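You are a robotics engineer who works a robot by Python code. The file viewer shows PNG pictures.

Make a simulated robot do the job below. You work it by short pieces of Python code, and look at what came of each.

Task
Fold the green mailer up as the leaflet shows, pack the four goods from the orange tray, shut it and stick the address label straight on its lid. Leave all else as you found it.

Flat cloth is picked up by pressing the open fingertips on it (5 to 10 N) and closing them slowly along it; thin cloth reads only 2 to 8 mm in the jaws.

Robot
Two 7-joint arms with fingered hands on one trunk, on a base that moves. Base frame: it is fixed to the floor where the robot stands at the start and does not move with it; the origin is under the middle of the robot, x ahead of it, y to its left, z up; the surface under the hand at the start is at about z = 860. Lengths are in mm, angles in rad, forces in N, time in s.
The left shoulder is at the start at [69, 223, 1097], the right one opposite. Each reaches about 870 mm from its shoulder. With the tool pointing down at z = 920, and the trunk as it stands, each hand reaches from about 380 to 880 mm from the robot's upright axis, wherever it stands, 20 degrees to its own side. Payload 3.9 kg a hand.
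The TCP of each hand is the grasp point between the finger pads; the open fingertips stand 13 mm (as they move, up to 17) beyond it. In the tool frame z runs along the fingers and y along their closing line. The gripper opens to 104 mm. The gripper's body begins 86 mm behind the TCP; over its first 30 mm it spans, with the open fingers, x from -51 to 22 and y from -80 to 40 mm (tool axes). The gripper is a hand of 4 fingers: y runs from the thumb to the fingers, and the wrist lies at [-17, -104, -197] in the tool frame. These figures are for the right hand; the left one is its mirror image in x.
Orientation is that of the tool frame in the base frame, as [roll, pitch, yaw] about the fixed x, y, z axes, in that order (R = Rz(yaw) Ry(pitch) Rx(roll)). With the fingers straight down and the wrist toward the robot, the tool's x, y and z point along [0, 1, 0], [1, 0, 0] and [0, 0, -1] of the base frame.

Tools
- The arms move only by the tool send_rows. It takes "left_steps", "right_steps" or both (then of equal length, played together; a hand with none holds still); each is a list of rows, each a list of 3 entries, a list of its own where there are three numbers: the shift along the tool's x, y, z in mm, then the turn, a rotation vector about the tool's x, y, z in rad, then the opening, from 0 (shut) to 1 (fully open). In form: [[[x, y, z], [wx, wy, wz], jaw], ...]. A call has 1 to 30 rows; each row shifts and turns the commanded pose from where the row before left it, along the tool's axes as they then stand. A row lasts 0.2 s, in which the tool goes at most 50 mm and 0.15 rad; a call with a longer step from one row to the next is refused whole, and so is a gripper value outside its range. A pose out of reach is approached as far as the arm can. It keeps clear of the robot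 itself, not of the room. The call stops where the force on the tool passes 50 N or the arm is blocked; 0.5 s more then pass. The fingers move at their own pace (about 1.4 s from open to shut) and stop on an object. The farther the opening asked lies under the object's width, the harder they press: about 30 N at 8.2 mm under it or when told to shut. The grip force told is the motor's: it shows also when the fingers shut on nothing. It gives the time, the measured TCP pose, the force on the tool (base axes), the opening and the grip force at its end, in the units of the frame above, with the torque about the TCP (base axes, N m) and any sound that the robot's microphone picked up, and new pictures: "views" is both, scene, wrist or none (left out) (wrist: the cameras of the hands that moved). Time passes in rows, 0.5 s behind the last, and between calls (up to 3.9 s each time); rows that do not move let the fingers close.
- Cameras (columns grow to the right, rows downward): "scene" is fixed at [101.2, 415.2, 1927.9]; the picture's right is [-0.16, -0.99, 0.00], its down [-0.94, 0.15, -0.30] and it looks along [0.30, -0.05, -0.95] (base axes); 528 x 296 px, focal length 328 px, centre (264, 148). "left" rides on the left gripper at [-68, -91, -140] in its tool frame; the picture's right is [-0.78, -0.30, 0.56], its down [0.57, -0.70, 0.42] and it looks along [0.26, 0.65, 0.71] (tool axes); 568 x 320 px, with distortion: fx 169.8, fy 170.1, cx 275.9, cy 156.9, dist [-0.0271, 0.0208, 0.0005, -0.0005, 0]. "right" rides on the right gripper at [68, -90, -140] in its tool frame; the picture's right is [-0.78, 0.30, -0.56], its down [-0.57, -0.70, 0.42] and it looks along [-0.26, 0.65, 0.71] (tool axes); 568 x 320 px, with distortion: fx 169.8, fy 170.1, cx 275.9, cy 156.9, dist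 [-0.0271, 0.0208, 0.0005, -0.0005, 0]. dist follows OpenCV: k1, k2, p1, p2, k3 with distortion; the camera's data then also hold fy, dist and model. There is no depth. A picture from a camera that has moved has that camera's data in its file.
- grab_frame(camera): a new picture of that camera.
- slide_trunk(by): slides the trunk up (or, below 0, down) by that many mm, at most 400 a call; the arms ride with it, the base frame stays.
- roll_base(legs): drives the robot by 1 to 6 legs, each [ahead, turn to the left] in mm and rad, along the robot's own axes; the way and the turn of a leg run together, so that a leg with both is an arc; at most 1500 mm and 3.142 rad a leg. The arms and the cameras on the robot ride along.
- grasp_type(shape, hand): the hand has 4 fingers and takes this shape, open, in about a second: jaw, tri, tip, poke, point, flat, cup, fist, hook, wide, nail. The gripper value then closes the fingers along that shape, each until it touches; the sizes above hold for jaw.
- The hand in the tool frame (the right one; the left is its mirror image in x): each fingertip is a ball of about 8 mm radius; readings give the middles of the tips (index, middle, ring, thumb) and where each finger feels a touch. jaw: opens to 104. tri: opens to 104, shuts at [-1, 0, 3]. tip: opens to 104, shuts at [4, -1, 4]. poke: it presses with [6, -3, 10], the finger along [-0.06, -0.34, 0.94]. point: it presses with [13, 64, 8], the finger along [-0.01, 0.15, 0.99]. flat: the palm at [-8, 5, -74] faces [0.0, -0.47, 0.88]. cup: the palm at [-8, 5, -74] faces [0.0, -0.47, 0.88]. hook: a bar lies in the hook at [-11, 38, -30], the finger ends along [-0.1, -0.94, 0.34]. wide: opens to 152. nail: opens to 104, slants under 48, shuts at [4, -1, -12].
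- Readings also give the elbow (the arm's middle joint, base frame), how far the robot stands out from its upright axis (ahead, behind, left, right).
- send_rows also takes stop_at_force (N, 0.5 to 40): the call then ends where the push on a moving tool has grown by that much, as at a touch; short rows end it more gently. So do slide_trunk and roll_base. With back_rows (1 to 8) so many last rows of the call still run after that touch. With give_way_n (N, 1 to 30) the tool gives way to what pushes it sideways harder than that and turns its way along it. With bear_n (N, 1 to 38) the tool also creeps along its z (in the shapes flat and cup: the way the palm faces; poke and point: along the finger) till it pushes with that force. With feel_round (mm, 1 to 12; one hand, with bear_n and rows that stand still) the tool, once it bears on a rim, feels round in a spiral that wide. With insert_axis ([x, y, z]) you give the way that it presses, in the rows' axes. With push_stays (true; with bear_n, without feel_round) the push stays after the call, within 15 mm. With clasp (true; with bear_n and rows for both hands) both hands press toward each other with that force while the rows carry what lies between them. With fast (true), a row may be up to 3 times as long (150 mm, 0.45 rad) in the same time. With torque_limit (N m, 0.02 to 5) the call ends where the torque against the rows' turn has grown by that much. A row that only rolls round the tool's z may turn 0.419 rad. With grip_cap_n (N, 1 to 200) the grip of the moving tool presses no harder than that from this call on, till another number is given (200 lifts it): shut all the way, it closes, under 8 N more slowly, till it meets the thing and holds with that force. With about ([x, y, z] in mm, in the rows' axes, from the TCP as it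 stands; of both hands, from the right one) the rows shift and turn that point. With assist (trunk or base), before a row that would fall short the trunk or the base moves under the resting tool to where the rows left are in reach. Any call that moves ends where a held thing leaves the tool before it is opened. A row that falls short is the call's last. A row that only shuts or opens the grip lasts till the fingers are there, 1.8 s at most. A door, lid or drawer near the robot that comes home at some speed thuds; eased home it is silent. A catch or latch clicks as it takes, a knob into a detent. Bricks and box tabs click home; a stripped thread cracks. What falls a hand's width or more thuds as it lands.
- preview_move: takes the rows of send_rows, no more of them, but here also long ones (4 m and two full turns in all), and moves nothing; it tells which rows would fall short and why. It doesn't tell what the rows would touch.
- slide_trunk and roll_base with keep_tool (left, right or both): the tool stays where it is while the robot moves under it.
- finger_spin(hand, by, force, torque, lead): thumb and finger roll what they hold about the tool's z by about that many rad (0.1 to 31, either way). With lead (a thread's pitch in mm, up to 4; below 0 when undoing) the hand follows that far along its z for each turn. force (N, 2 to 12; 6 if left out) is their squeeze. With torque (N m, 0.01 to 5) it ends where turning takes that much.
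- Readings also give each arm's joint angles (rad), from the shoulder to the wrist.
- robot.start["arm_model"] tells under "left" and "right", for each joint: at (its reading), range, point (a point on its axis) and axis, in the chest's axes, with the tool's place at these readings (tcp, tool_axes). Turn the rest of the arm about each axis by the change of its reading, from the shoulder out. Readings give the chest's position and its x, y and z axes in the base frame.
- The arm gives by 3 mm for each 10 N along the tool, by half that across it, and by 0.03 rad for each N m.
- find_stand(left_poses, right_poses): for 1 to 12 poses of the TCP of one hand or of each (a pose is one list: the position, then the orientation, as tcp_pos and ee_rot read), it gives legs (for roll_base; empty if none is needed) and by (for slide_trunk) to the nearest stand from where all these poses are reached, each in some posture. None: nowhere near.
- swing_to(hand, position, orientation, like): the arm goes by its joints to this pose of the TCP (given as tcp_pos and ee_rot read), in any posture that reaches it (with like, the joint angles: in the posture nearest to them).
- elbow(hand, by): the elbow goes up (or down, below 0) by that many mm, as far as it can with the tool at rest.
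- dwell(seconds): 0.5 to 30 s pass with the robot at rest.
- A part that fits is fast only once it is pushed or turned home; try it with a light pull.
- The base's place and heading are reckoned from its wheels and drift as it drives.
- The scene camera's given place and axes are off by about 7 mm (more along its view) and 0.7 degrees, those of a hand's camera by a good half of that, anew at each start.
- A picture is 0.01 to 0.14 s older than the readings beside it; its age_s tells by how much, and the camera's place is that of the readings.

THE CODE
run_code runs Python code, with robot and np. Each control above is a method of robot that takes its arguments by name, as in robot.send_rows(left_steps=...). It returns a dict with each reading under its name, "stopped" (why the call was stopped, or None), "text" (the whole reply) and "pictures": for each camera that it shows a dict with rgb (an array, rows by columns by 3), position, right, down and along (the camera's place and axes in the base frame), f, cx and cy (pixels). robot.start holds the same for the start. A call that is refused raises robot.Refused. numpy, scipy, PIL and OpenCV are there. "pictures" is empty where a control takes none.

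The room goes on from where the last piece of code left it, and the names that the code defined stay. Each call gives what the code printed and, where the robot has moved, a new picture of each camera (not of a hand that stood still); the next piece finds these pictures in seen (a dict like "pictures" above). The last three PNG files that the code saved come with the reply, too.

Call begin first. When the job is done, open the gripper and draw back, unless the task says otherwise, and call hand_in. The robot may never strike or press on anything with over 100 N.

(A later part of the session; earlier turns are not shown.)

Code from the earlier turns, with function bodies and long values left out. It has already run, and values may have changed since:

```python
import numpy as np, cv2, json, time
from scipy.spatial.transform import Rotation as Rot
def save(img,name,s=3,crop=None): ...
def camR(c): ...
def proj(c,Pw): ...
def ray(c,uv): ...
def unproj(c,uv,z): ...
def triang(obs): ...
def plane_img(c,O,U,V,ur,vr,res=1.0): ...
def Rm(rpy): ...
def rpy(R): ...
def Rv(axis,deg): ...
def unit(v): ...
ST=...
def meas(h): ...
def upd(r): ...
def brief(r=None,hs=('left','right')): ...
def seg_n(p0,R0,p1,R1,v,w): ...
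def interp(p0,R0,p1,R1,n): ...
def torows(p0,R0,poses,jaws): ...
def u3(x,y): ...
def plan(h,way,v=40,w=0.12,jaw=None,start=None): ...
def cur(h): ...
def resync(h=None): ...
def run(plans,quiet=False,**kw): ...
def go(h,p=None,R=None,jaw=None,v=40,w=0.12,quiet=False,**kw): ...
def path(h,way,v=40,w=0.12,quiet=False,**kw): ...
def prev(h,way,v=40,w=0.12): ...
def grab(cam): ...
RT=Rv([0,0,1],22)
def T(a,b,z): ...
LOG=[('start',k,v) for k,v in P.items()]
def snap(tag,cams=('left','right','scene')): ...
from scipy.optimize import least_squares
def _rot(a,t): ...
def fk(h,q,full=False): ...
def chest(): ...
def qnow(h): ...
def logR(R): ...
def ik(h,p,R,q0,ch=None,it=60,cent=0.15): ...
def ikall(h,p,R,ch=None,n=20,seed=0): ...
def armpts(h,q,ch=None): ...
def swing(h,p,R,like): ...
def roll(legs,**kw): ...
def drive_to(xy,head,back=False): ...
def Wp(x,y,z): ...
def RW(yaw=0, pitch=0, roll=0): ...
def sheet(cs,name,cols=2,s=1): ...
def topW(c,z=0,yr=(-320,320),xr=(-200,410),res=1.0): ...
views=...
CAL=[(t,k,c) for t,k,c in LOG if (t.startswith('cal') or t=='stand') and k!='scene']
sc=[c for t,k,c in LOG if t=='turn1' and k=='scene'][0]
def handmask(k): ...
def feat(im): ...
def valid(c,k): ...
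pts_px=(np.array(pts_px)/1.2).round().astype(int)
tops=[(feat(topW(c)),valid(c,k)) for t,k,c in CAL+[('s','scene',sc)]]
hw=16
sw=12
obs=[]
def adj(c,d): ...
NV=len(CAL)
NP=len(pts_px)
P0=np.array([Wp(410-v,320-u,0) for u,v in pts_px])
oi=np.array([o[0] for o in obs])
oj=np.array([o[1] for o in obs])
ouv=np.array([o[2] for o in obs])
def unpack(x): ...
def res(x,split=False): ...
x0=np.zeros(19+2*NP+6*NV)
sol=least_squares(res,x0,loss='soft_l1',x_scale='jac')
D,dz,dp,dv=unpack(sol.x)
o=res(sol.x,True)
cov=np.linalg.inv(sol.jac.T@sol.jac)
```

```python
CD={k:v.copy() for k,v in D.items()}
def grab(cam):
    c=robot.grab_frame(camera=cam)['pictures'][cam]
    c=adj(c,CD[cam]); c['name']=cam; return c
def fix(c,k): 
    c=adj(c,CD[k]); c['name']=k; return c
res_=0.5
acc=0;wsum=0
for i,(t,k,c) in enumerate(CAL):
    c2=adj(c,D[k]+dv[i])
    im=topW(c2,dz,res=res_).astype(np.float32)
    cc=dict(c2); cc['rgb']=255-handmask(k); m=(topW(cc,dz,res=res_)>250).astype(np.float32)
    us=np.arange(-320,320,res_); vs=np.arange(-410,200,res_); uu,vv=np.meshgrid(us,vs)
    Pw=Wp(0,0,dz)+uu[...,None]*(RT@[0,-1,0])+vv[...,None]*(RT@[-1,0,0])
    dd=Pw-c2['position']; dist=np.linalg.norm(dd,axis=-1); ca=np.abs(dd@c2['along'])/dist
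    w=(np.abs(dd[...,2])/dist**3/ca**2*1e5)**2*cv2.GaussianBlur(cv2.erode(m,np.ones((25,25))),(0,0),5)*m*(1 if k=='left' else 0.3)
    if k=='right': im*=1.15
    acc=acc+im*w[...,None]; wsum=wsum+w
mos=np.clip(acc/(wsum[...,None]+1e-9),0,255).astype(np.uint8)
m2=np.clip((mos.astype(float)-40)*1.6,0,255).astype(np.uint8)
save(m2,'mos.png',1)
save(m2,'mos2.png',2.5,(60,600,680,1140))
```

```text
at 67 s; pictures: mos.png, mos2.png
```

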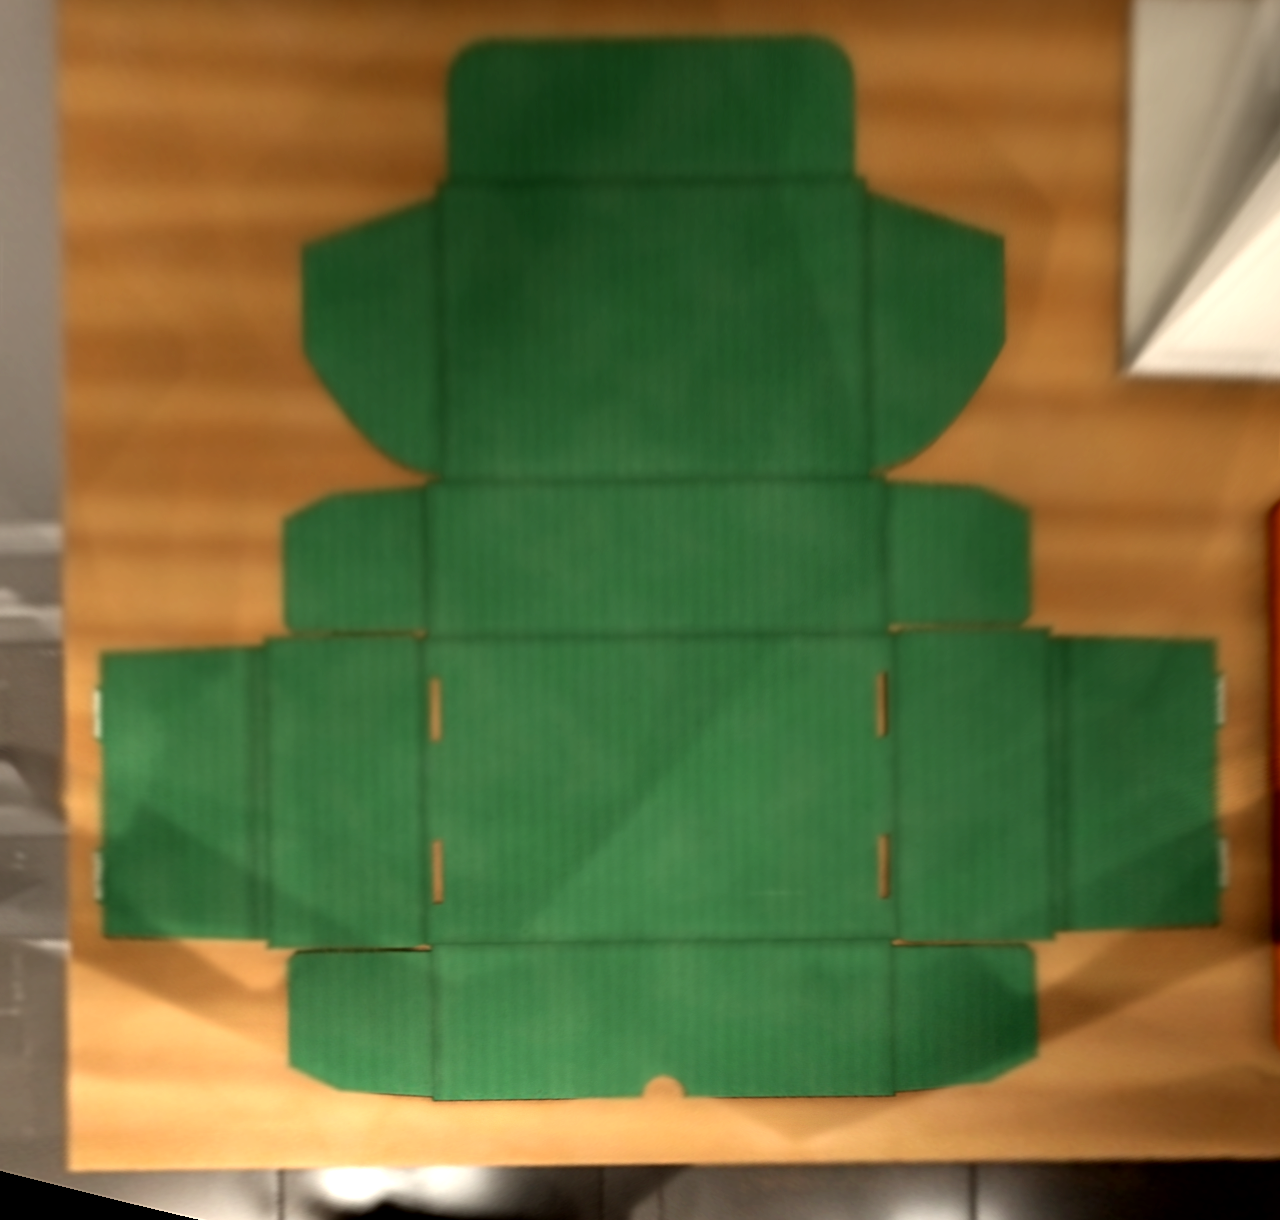

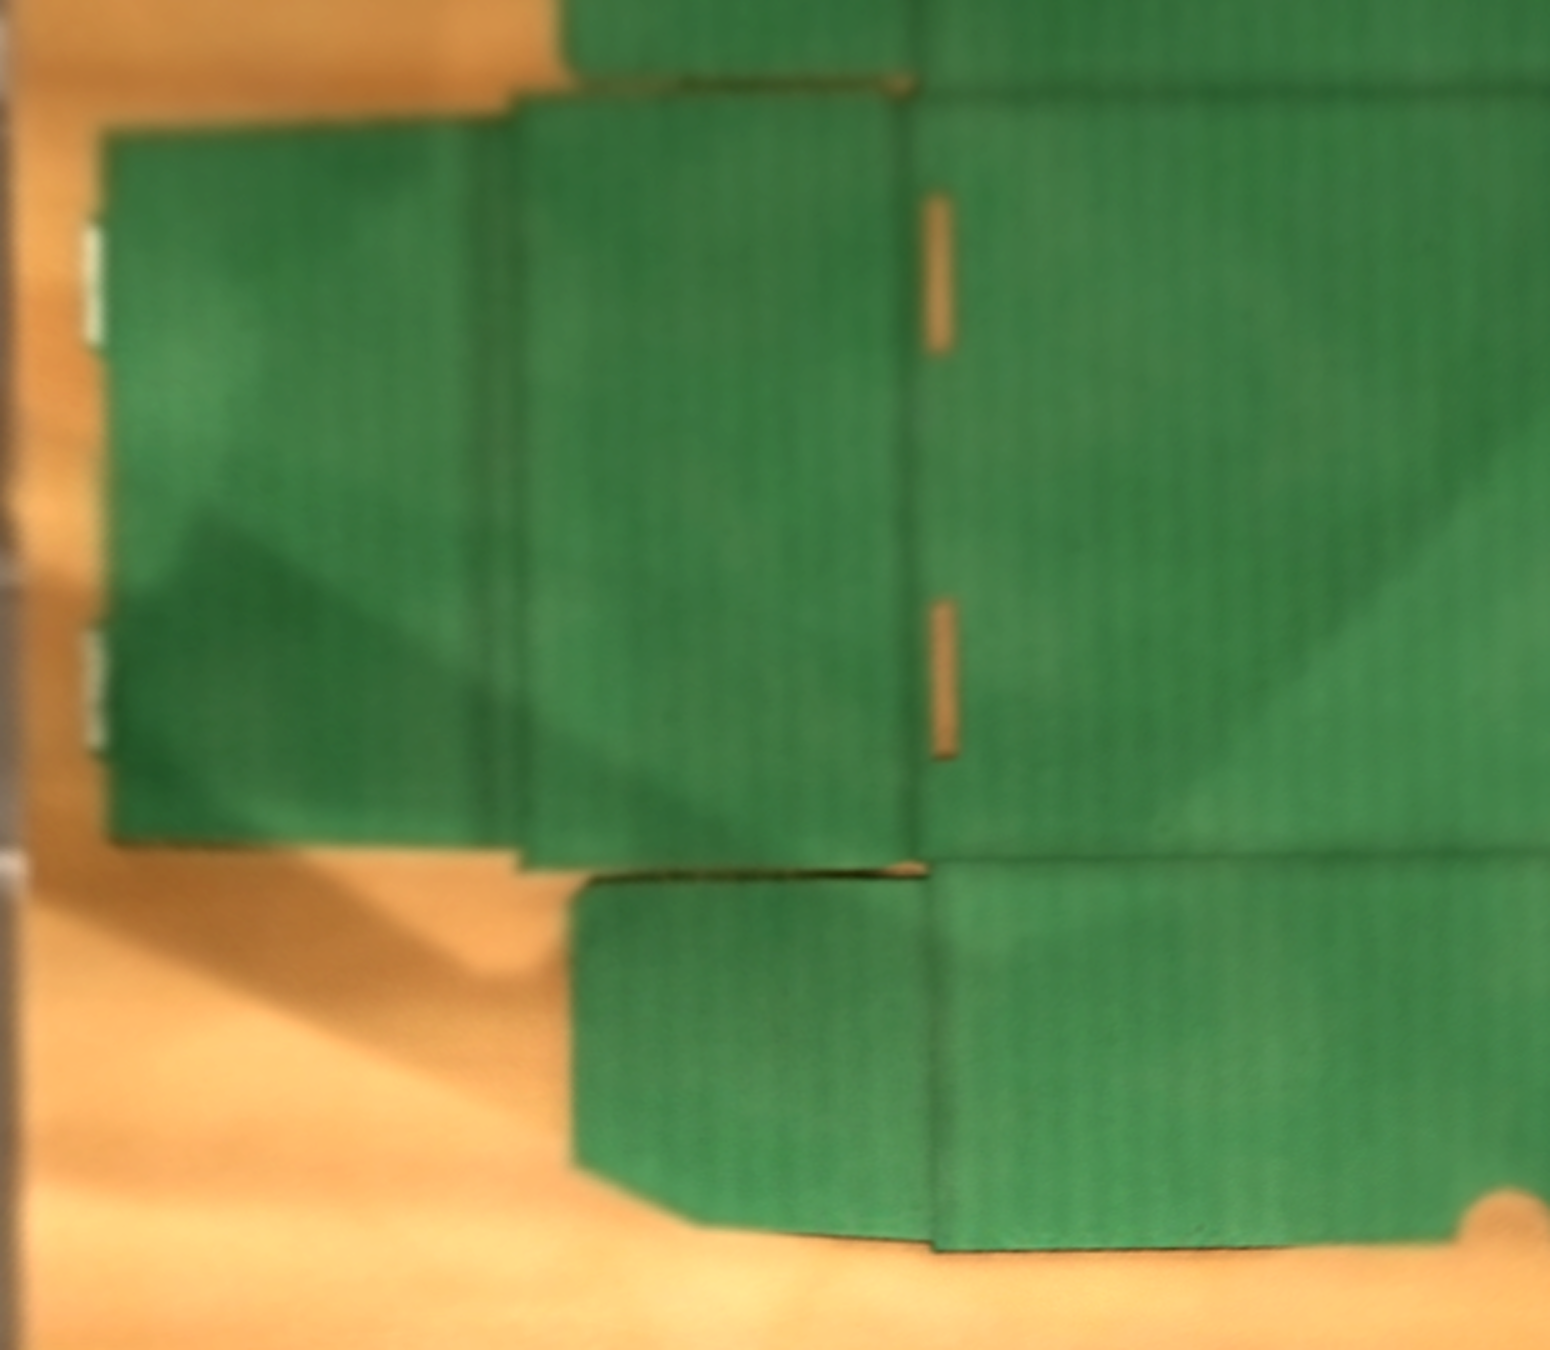

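```python
O_W=Wp(16.25,-9.75,0.7); RT=Rv([0,0,1],22.74)
def Wp(x,y,z): return O_W+RT@np.array([x,y,z],float)
def toW(p): return (np.asarray(p,float)-O_W)@RT
def shape(h,s):
    r=upd(robot.grasp_type(shape=s,hand=h)); ST['jaw'][h]=1.0; return r
def tips(h): return np.array(ST['last'][h+'_fingertips'])
def tipsW(h):
    p,R=meas(h); return toW(p+tips(h)@R.T)
def setjaw(h,j,**kw):
    p,R=cur(h); return run({h:((p,R),[(p,R)],[j])},quiet=True,**kw)
print(O_W, toW(np.r_[ST['last']['robot x, y, heading'][:2],860]))
pl,Rl=Wp(0,150,230),RW(-5,5); pr,Rr=Wp(70,-60,190),RW(15,0)
print(prev('left',[(pl,Rl)]).split('\n')[0],prev('right',[(pr,Rr)]).split('\n')[0])
run({'left':plan('left',[(pl,Rl)],30),'right':plan('right',[(pr,Rr)],30)})
S=snap('hand',('left',)); save(S['left']['rgb'],'l.png',2)
```

```text
[324.556 641.546 860.7  ] [-583.296   20.956   -0.7  ]
every row is in reach every row is in reach
t 69.1 stopped: None
  left p [264.8, 778.7, 1088.9] r [3.056, -0.003, 1.884] F [0.2, 0.1, -0.2] open 104.0 g 0.1 q [1.866, 1.414, -1.429, 1.803, -1.635, 1.196, -2.325]
  right p [411.6, 614.8, 1050.1] r [-3.141, 0.002, 2.228] F [0.5, 0.1, 0.4] open 103.3 g 0.1 q [1.428, 0.834, -0.85, 1.335, -1.916, 1.379, -2.698]
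at 69 s; pictures: scene, right, left, l.png
```

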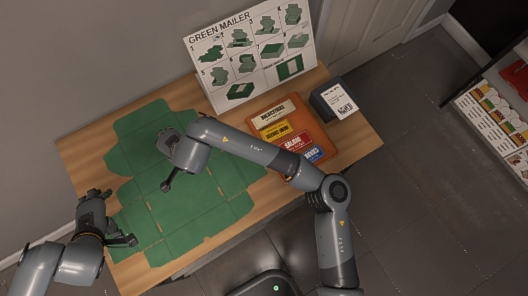

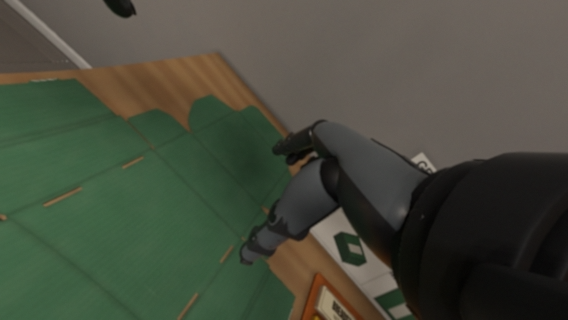

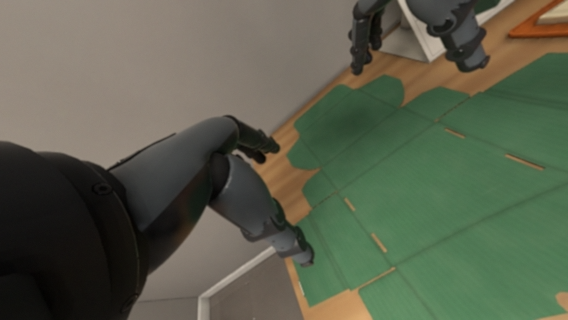

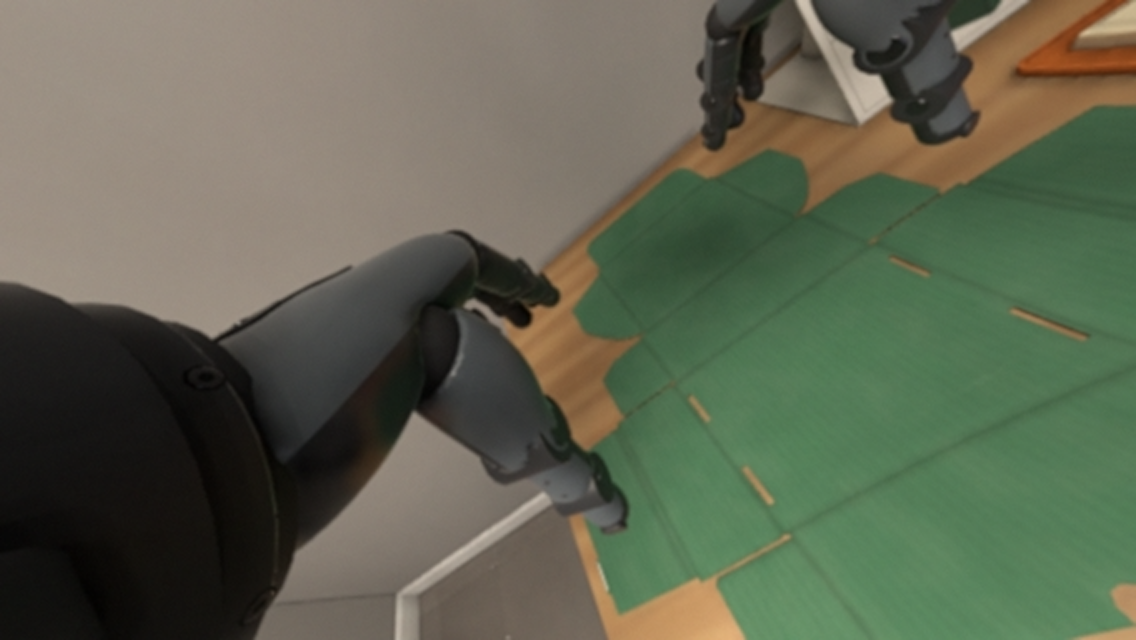

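```python
def virt(c,target,width,px=600,up=(0,0,1),aspect=1.0):
    d=np.asarray(target,float)-c['position']; L=np.linalg.norm(d); d/=L
    r=unit(np.cross(d,up)); dn=np.cross(d,r)
    H=int(px*aspect)
    v=dict(position=c['position'],right=r,down=dn,along=d,f=px*L/width,cx=px/2,cy=H/2)
    v['rgb']=plane_img(c,target,r,dn,(-width/2,width/2-1e-6),(-width/2*aspect,width/2*aspect-1e-6),width/px)
    return v
def gam(im,g=0.6): return (255*(im/255.)**g).astype(np.uint8)
pl,Rl=Wp(0,120,210),RW(0,10,-35); pr,Rr=Wp(40,-70,150),RW(20,0)
print(prev('left',[(pl,Rl)]).split('\n')[0],prev('right',[(pr,Rr)]).split('\n')[0])
run({'left':plan('left',[(pl,Rl)],30),'right':plan('right',[(pr,Rr)],30)})
S=snap('hand',('left',))
p,R=meas('right'); print(R.T@(S['left']['position']-p))
save(gam(virt(S['left'],p+R@[0,0,-50],260,800)['rgb']),'l.png',1)
```

```text
every row is in reach every row is in reach
t 71.4 stopped: None
  left p [278.7, 751.4, 1071.0] r [2.931, 0.598, 1.85] F [0.2, -0.2, 0.4] open 104.0 g 0.0 q [1.578, 1.62, -1.381, 1.939, -1.44, 0.585, -2.189]
  right p [388.1, 593.6, 1010.3] r [-3.137, -0.002, 2.313] F [0.3, -0.4, 0.3] open 103.3 g 0.0 q [1.292, 0.925, -0.82, 1.51, -1.892, 1.323, -2.728]
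[ 256.707  -71.353 -197.897]
at 71 s; pictures: scene, right, left, l.png
```

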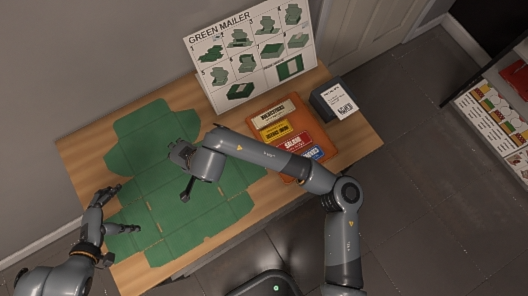

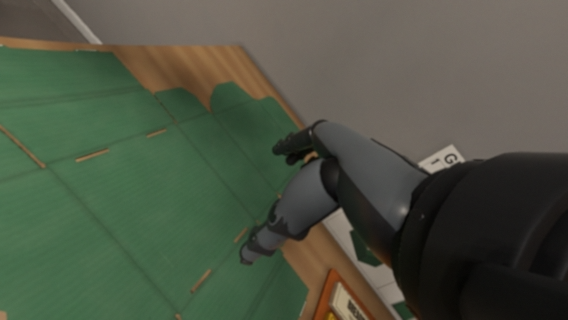

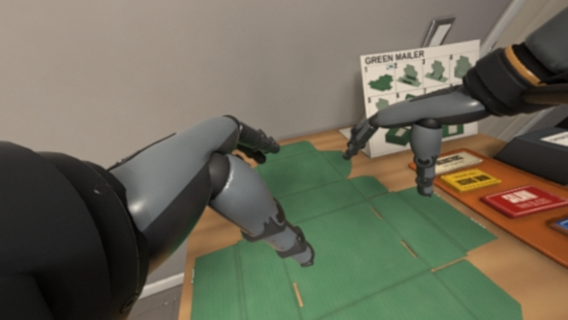

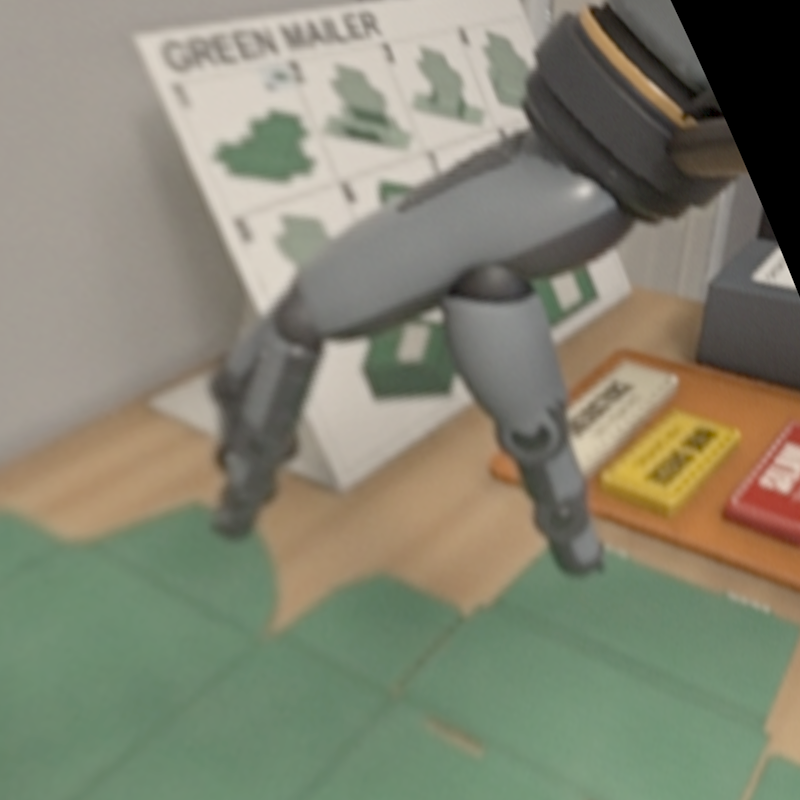

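```python
pl,Rl=Wp(0,140,200),RW(0,10,-42); pr,Rr=Wp(20,-10,205),RW(20,0)
print(prev('left',[(pl,Rl)]).split('\n')[0],prev('right',[(pr,Rr)]).split('\n')[0])
run({'left':plan('left',[(pl,Rl)],30),'right':plan('right',[(pr,Rr)],30)})
SH={}
ims=[]
def side(tag):
    upd(robot.dwell(seconds=0.5))
    c=grab('left'); p,R=meas('right'); SH[tag]=(c,p,R,tips('right'),grab('right'))
    print(tag,tips('right').tolist(),ST['last']['right_opening'])
    im=gam(plane_img(c,p+R@[8,0,0],R@[0,-1,0],R@[0,0,1],(-130,110),(-150,40),0.5)).copy()
    for t in tips('right')[[0,3]]: cv2.circle(im,(int((130-t[1])*2),int((t[2]+150)*2)),2,(255,0,0),-1)
    for y in range(-100,131,50):
        for z in range(-150,41,50): cv2.drawMarker(im,(int((130-y)*2),int((z+150)*2)),(255,255,0),0,5)
    cv2.putText(im,tag,(5,20),0,0.7,(255,255,255),2); return im
for s,js in (('jaw',[1,0]),('nail',[1,0.45,0.2,0]),('point',[1]),('poke',[1]),('flat',[1]),('hook',[1]),('tip',[0]),('wide',[1])):
    shape('right',s)
    for j in js:
        if j<1: setjaw('right',j)
        ims.append(side('%s%.2f'%(s,j)))
shape('right','jaw')
sheet(ims[:6],'h1.png',3,1.1); sheet(ims[6:],'h2.png',3,1.1)
```

```text
every row is in reach every row is in reach
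t 72.5 stopped: None
  left p [270.2, 769.3, 1062.4] r [2.904, 0.721, 1.811] F [-0.3, 0.2, -0.6] open 104.0 g 0.1 q [1.433, 1.695, -1.368, 1.95, -1.18, 0.415, -2.443]
  right p [344.5, 641.7, 1065.8] r [-3.137, 0.0, 2.313] F [0.0, 0.2, 0.7] open 103.3 g 0.1 q [1.459, 0.81, -0.834, 1.47, -1.894, 1.442, -2.618]
jaw1.00 [[12.0, 58.9, 2.9], [-11.3, 60.2, 3.4], [-34.9, 59.7, -0.1], [0.7, -59.9, 0.7]] 103.3
jaw0.00 [[7.2, 4.6, 4.1], [-11.0, 2.8, 3.1], [-30.6, 3.4, 0.9], [-1.2, -2.1, 1.6]] 0.0
nail1.00 [[12.4, 54.0, 3.7], [-10.6, -4.6, -45.4], [-29.6, -6.6, -53.6], [0.3, -60.1, 1.0]] 93.3
nail0.45 [[9.5, 30.7, -11.7], [-11.0, -3.9, -45.7], [-29.6, -6.6, -53.6], [-1.2, -31.8, -13.3]] 46.8
nail0.20 [[9.0, 17.4, -12.1], [-11.0, -2.7, -46.1], [-28.9, -6.3, -54.7], [0.8, -19.0, -13.7]] 20.2
nail0.00 [[7.1, 0.4, -14.4], [-11.1, -3.2, -50.9], [-30.2, -6.8, -59.6], [-2.4, -3.3, -16.1]] 0.1
point1.00 [[12.8, 62.1, 0.0], [-11.2, -7.5, -56.2], [-29.9, -9.9, -61.0], [18.2, 30.8, -26.1]] 0.1
poke1.00 [[6.0, -9.7, -1.6], [-12.0, -3.3, -46.5], [-30.3, -7.0, -53.8], [16.5, -1.1, -34.3]] 0.1
flat1.00 [[17.0, 95.8, -23.0], [-11.6, 105.9, -19.1], [-38.8, 96.4, -23.5], [43.1, 54.7, -46.3]] 0.1
hook1.00 [[10.1, 34.0, -15.8], [-10.3, 37.7, -9.3], [-32.3, 31.9, -14.9], [50.8, 47.8, -41.0]] 39.8
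tip0.00 [[7.3, 0.7, 3.9], [-11.3, -3.1, -46.2], [-29.9, -7.3, -53.8], [-1.2, -9.2, 2.4]] 0.0
wide1.00 [[14.9, 82.6, -14.8], [-11.2, 83.2, -13.0], [-37.1, 83.1, -16.5], [0.7, -84.3, -13.2]] 151.8
at 102 s; pictures: scene, right, left, h1.png, h2.png
```

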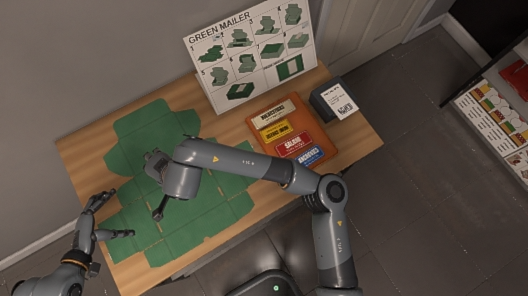

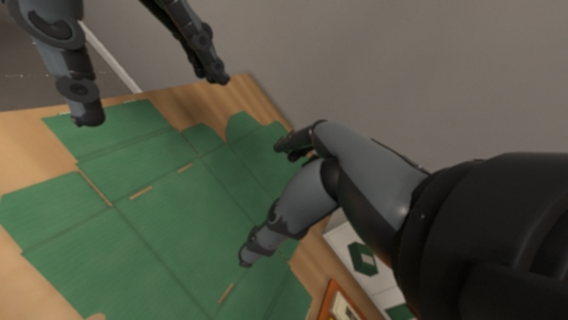

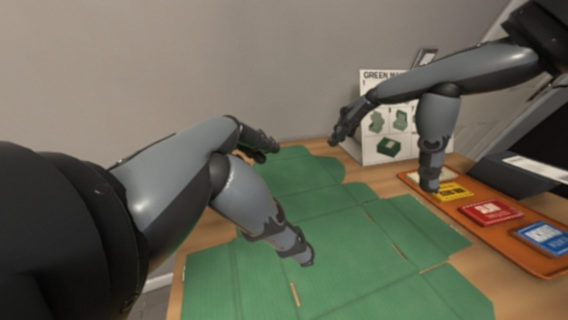

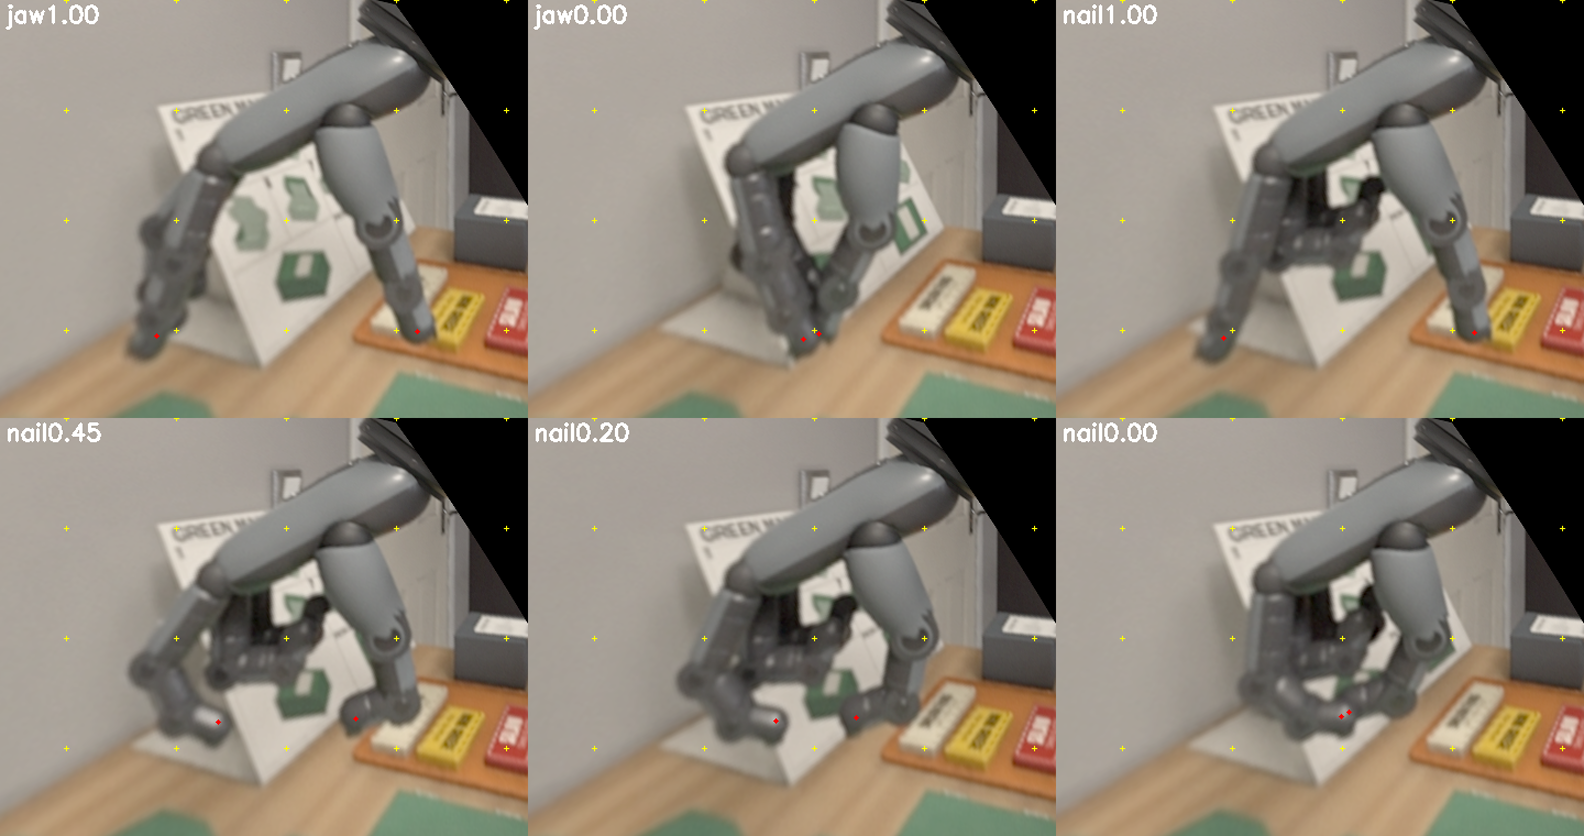

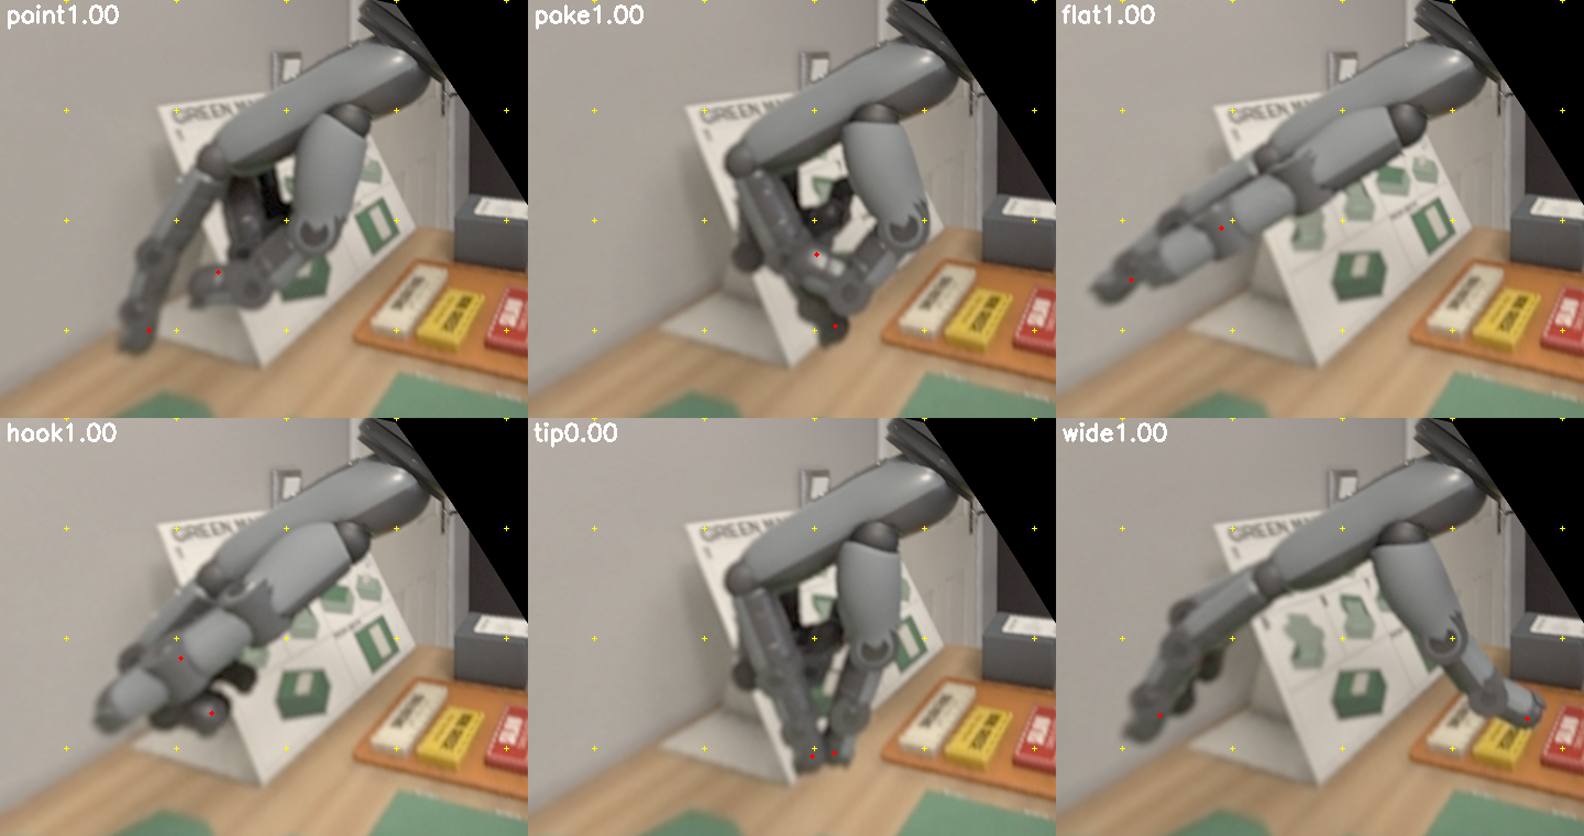

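```python
cp,cR=chest(); print(toW(cp))
for dzc in (0,130,260):
    ch=(cp+[0,0,dzc],cR)
    for pitch in (0,-30,30):
        s=''
        for yaw in (60,30,0,-30,-60,-90,-120):
            out=[]
            for q0 in ([1.4,1.2,-1.3,1.9,-2.0,1.2,-1.9],[1.0,1.1,-1.0,2.2,0.8,-1.4,1.3],[1.0,1.1,-1.0,1.5,-2.0,-0.6,-1.9],[1.0,1.1,-1.0,1.5,0.5,0.6,1.3]):
                q,e,ea,mg=ik('left',Wp(0,60,15),RW(yaw,pitch),q0,ch,it=80)
                out.append('%4.2f'%mg if e<1 and ea<.01 else ' -- ')
            s+=' | %4d: '%yaw+' '.join(out)
        print(dzc,pitch,s)
```

```text
[-581.701   21.914  236.2  ]
0 0  |   60: 0.46 0.39  --  0.39 |   30: 0.66 0.44  --  0.40 |    0: 0.75 0.44 0.75 0.44 |  -30: 0.46 0.45  --  0.44 |  -60:  --  0.57 0.00 0.50 |  -90:  --  0.81 0.00 1.00 | -120: 0.04 0.51 0.03 0.65
0 -30  |   60: 0.60 0.55  --  0.54 |   30: 0.64 0.58 0.64 0.62 |    0: 0.65 0.62 0.65 0.70 |  -30: 0.11 0.64  --  0.00 |  -60:  --  0.64  --  0.23 |  -90:  --  0.63  --  0.70 | -120:  --  0.60  --  0.69
0 30  |   60: 0.27 0.25  --  0.09 |   30: 0.50 0.21  --  0.35 |    0: 0.20 0.40  --  0.46 |  -30: 0.22 0.36 0.23 0.35 |  -60: 0.50 0.45 0.50 0.60 |  -90: 0.29 0.79 0.29 1.11 | -120:  --  0.28 0.19 0.42
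130 0  |   60: 0.56 0.22  --  0.13 |   30: 0.74 0.40  --  0.29 |    0: 0.62 0.64 0.60 0.65 |  -30: 0.68 0.63 0.71 0.62 |  -60:  --  0.71 0.03 0.43 |  -90: 0.03 0.96 0.03 1.01 | -120: 0.03 0.62 0.03 0.74
130 -30  |   60: 0.74 0.55  --  0.50 |   30: 0.80 0.65 0.79 0.68 |    0: 0.64 0.71 0.64 0.82 |  -30: 0.08 0.75  --  0.00 |  -60:  --  0.76  --  0.24 |  -90:  --  0.74  --  0.74 | -120:  --  0.72  --  0.83
130 30  |   60: 0.29 0.05  --  0.16 |   30: 0.40 0.46  --  0.43 |    0: 0.13 0.70  --  0.71 |  -30: 0.04 0.68 0.04 0.64 |  -60: 0.52 0.78 0.52 0.83 |  -90: 0.34 0.97 0.34 1.09 | -120:  --  0.23  --   -- 
260 0  |   60: 0.65 0.34  --  0.34 |   30: 0.65 0.59  --  0.57 |    0: 0.43 0.94 0.41 0.86 |  -30: 0.63 0.96 0.63 0.96 |  -60: 0.12 1.02 0.12 0.55 |  -90: 0.06 0.97 0.06 0.80 | -120: 0.00 0.68 0.00 0.19
260 -30  |   60: 0.89 0.61  --  0.52 |   30: 0.84 0.75 0.84 0.76 |    0: 0.53 0.84 0.53 0.90 |  -30:  --  0.84  --  0.87 |  -60:  --  0.81  --  0.37 |  -90:  --  0.79  --  0.65 | -120:  --  0.80  --  0.67
260 30  |   60: 0.19 0.22  --  0.12 |   30: 0.35 0.52  --  0.40 |    0: 0.04 0.84  --  0.58 |  -30: 0.04 0.83 0.04 0.69 |  -60: 0.46 1.12 0.46 1.14 |  -90: 0.33 0.52 0.33 0.48 | -120:  --   --   --   --
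at 102 s; pictures: none, as the robot has not moved
```

```python
run({'left':plan('left',[(Wp(-60,220,200),RW(0))],30),'right':plan('right',[(Wp(-60,-200,200),RW(0))],30)},quiet=True)
upd(robot.slide_trunk(by=220)); resync(); brief()
qB=[1.0,1.1,-1.0,2.0,0.8,-1.4,1.3]
for h,y in (('left',220),('right',-200)):
    for q,mg in ikall(h,Wp(-40,y,300),RW(0)): print(h,q,round(mg,2),toW(armpts(h,q)[3]))
```

```text
t 107.6 stopped: None
  left p [185.5, 819.2, 1281.5] r [-3.14, 0.002, 1.974] F [0.3, -0.1, -0.1] open 104.0 g 0.1 q [1.758, 1.677, -1.36, 1.998, -1.583, 1.257, -2.332]
  right p [345.4, 437.1, 1280.2] r [-3.138, 0.006, 1.971] F [-0.5, 0.0, 0.3] open 103.9 g 0.1 q [1.148, 1.421, -0.623, 1.911, -1.756, 1.471, -2.433]
left [ 1.028  1.542 -0.852  2.033 -1.896  1.183 -2.255] 0.48 [-364.002  499.566  503.396]
left [-0.656  2.344  0.597  2.277  1.213 -0.742  1.427] 0.22 [-395.971  444.324  630.263]
left [ 0.443  0.878 -0.284  2.302  0.666 -1.73   0.855] 0.21 [-352.264  440.932  301.043]
left [-0.682  2.39   0.657  1.904 -1.5    0.709 -2.222] 0.18 [-387.041  434.099  635.583]
left [ 0.707  1.436 -0.654  2.356  0.968 -1.33   1.169] 0.16 [-368.6    503.988  449.826]
left [ 1.541  1.651 -1.589  2.393  1.032 -1.041  1.333] 0.12 [-377.509  494.521  553.073]
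right [ 1.149  1.462 -0.972  1.962 -1.881  1.147 -2.323] 0.55 [-382.009 -463.457  503.562]
right [ 0.547  0.932 -0.389  2.243  0.74  -1.637  0.855] 0.27 [-372.133 -421.055  324.076]
right [ 0.836  1.367 -0.77   2.289  0.977 -1.301  1.105] 0.22 [-386.654 -467.499  448.028]
right [ 1.533  1.555 -1.56   2.32   1.056 -1.015  1.266] 0.19 [-394.31  -459.362  549.014]
right [-0.745  2.43   0.689  2.197  1.257 -0.677  1.361] 0.14 [-412.273 -399.984  634.514]
right [-0.78   2.465  0.74   1.821 -1.428  0.661 -2.329] 0.1 [-403.007 -393.131  635.27 ]
at 108 s; pictures: scene, right, left
```

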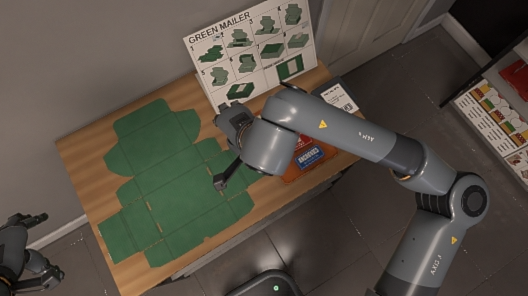

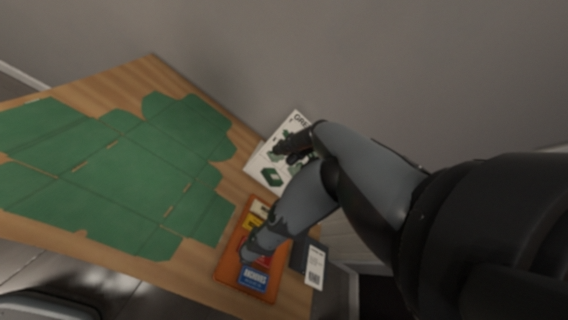

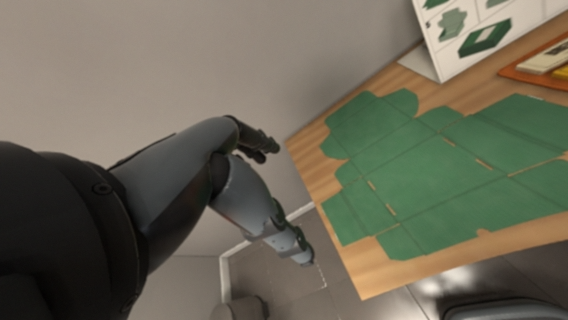

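```python
for h,y,yaw in (('left',200,-30),('right',-180,30)):
    p,R=Wp(-10,y,290),RW(yaw)
    q,e,ea,mg=ik(h,p,R,qB); print(q,e,mg)
    swing(h,p,R,q)
upd(robot.dwell(seconds=1)); resync(); print(toW(chest()[0]))
```

```text
[ 0.877  1.459 -0.821  2.186  1.276 -0.987  0.547] 4.3502475110742047e-07 0.3270537147244066
t 111.6 stopped: None
  left p [237.5, 823.0, 1150.9] r [3.138, -0.001, 1.447] F [0.2, -0.2, -0.7] open 104.0 g 0.0 q [0.855, 1.452, -0.803, 2.187, 1.262, -0.99, 0.548]
[ 0.969  1.35  -0.886  2.099  1.3   -1.002  0.459] 0.000683729862317054 0.41388779023268274
t 115.8 stopped: None
  right p [385.0, 471.6, 1150.4] r [3.139, -0.002, 2.49] F [0.1, 0.1, -0.2] open 103.9 g 0.0 q [0.876, 1.307, -0.82, 2.1, 1.243, -1.018, 0.456]
[-581.802   21.415  470.6  ]
at 117 s; pictures: scene, right, left
```

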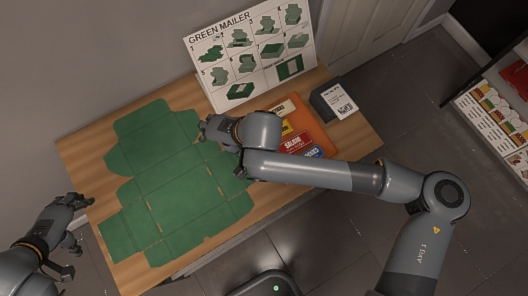

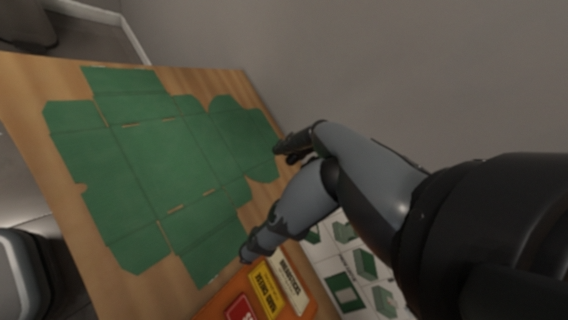

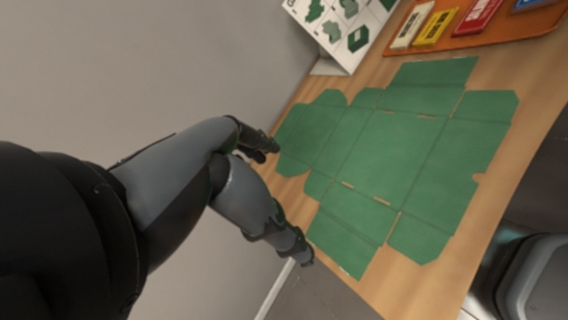

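```python
h5 = r'''
BX,BY=76.7,117.3
def _m(pts,sx=1,sy=1): return [(sx*x,sy*y) for x,y in pts]
_ear=[(79.5,114.5),(79.5,183),(83,187),(136,187),(149,162),(153,114.5)]
_dust=[(158.7,107),(160.7,122.5),(169.7,137.5),(188.7,155),(218.7,175.5),(272,175.5),(295,107)]
_tk=[(303.2,101.5),(354,101.5),(364,99),(372,92),(375.7,80)]
# name: parent, hinge point, outward direction, polygon
PAN={'base':(None,None,None,[(BX,BY),(BX,-BY),(-BX,-BY),(-BX,BY)]),
 'F':('base',(-BX,0),(-1,0),[(-BX,114.5),(-BX,-114.5),(-155.2,-114.5),(-155.2,-10),(-145,0),(-155.2,10),(-155.2,114.5)]),
 'B':('base',(BX,0),(1,0),[(BX,114.5),(BX,-114.5),(154.2,-114.5),(154.2,114.5)]),
 'lid':('B',(154.2,0),(1,0),[(154.2,107),(154.2,-107),(303.2,-107),(303.2,107)]),
 'T':('lid',(303.2,0),(1,0),_tk+_m(_tk,1,-1)[::-1])}
for s,sy in (('L',1),('R',-1)):
    PAN['eF'+s]=('F',(0,114.5*sy),(0,sy),_m(_ear,-1,sy))
    PAN['eB'+s]=('B',(0,114.5*sy),(0,sy),_m(_ear,1,sy))
    PAN['d'+s]=('lid',(0,107*sy),(0,sy),_m(_dust,1,sy))
    PAN['o'+s]=('base',(0,BY*sy),(0,sy),_m([(77.5,BY),(-77.5,BY),(-77.5,196.8),(77.5,196.8)],1,sy))
    PAN['s'+s]=('o'+s,(0,196.8*sy),(0,sy),_m([(73.3,196.8),(-73.3,196.8),(-73.3,204.3),(73.3,204.3)],1,sy))
    PAN['i'+s]=('s'+s,(0,204.3*sy),(0,sy),_m([(73.3,204.3),(-73.3,204.3),(-71,278.8),(-53,278.8),(-53,282.8),(-28,282.8),(-28,278.8),(28,278.8),(28,282.8),(53,282.8),(53,278.8),(71,278.8)],1,sy))
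def box0(): 
    b={k:0.0 for k in PAN if k!='base'}; b.update(x=0.,y=0.,z=1.0,yaw=0.,rx=0.,ry=0.); return b
def frames(b):
    Fr={'base':(Rv([0,0,1],b['yaw'])@Rv([0,1,0],b['ry'])@Rv([1,0,0],b['rx']),np.array([b['x'],b['y'],b['z']]))}
    for k,(par,hp,o,_) in PAN.items():
        if par is None: continue
        ax=np.cross([o[0],o[1],0],[0,0,1]); Ri=_rot(ax,np.radians(b[k])); hp=np.array([hp[0],hp[1],0.])
        R,t=Fr[par]; Fr[k]=(R@Ri,R@(hp-Ri@hp)+t)
    return Fr
def bp(b,k,x,y,z=0):
    R,t=frames(b)[k]; return R@np.array([x,y,z],float)+t
def polys(b):
    Fr=frames(b); return {k:np.c_[np.array(PAN[k][3]),np.zeros(len(PAN[k][3]))]@Fr[k][0].T+Fr[k][1] for k in PAN}
def W2B(P): return O_W+np.asarray(P,float)@RT.T
def overlay(c,b,s=1,col=(255,255,0),only=None,img=None):
    im=cv2.resize(c['rgb'],None,fx=s,fy=s,interpolation=cv2.INTER_CUBIC) if img is None else img
    im=np.ascontiguousarray(im).copy()
    for k,Pl in polys(b).items():
        if only and k not in only: continue
        for a,e in zip(Pl,np.roll(Pl,-1,0)):
            n=max(2,int(np.linalg.norm(e-a)/4))
            uv=proj(c,W2B(np.linspace(a,e,n)))
            for u in uv:
                if np.isfinite(u).all() and np.abs(u).max()<5000: cv2.circle(im,tuple(np.round(((u+.5)*s-.5)*8).astype(int).tolist()),6,col,-1,cv2.LINE_AA,3)
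    return im
'''
open('/workdir/h5.py','w').write(h5); exec(h5)
BOX=box0()
S={k:grab(k) for k in ('left','right','scene')}
sheet([overlay(S['left'],BOX,2),overlay(S['right'],BOX,2),overlay(S['scene'],BOX,2)],'o.png',1)
```

```text
at 117 s; pictures: o.png
```

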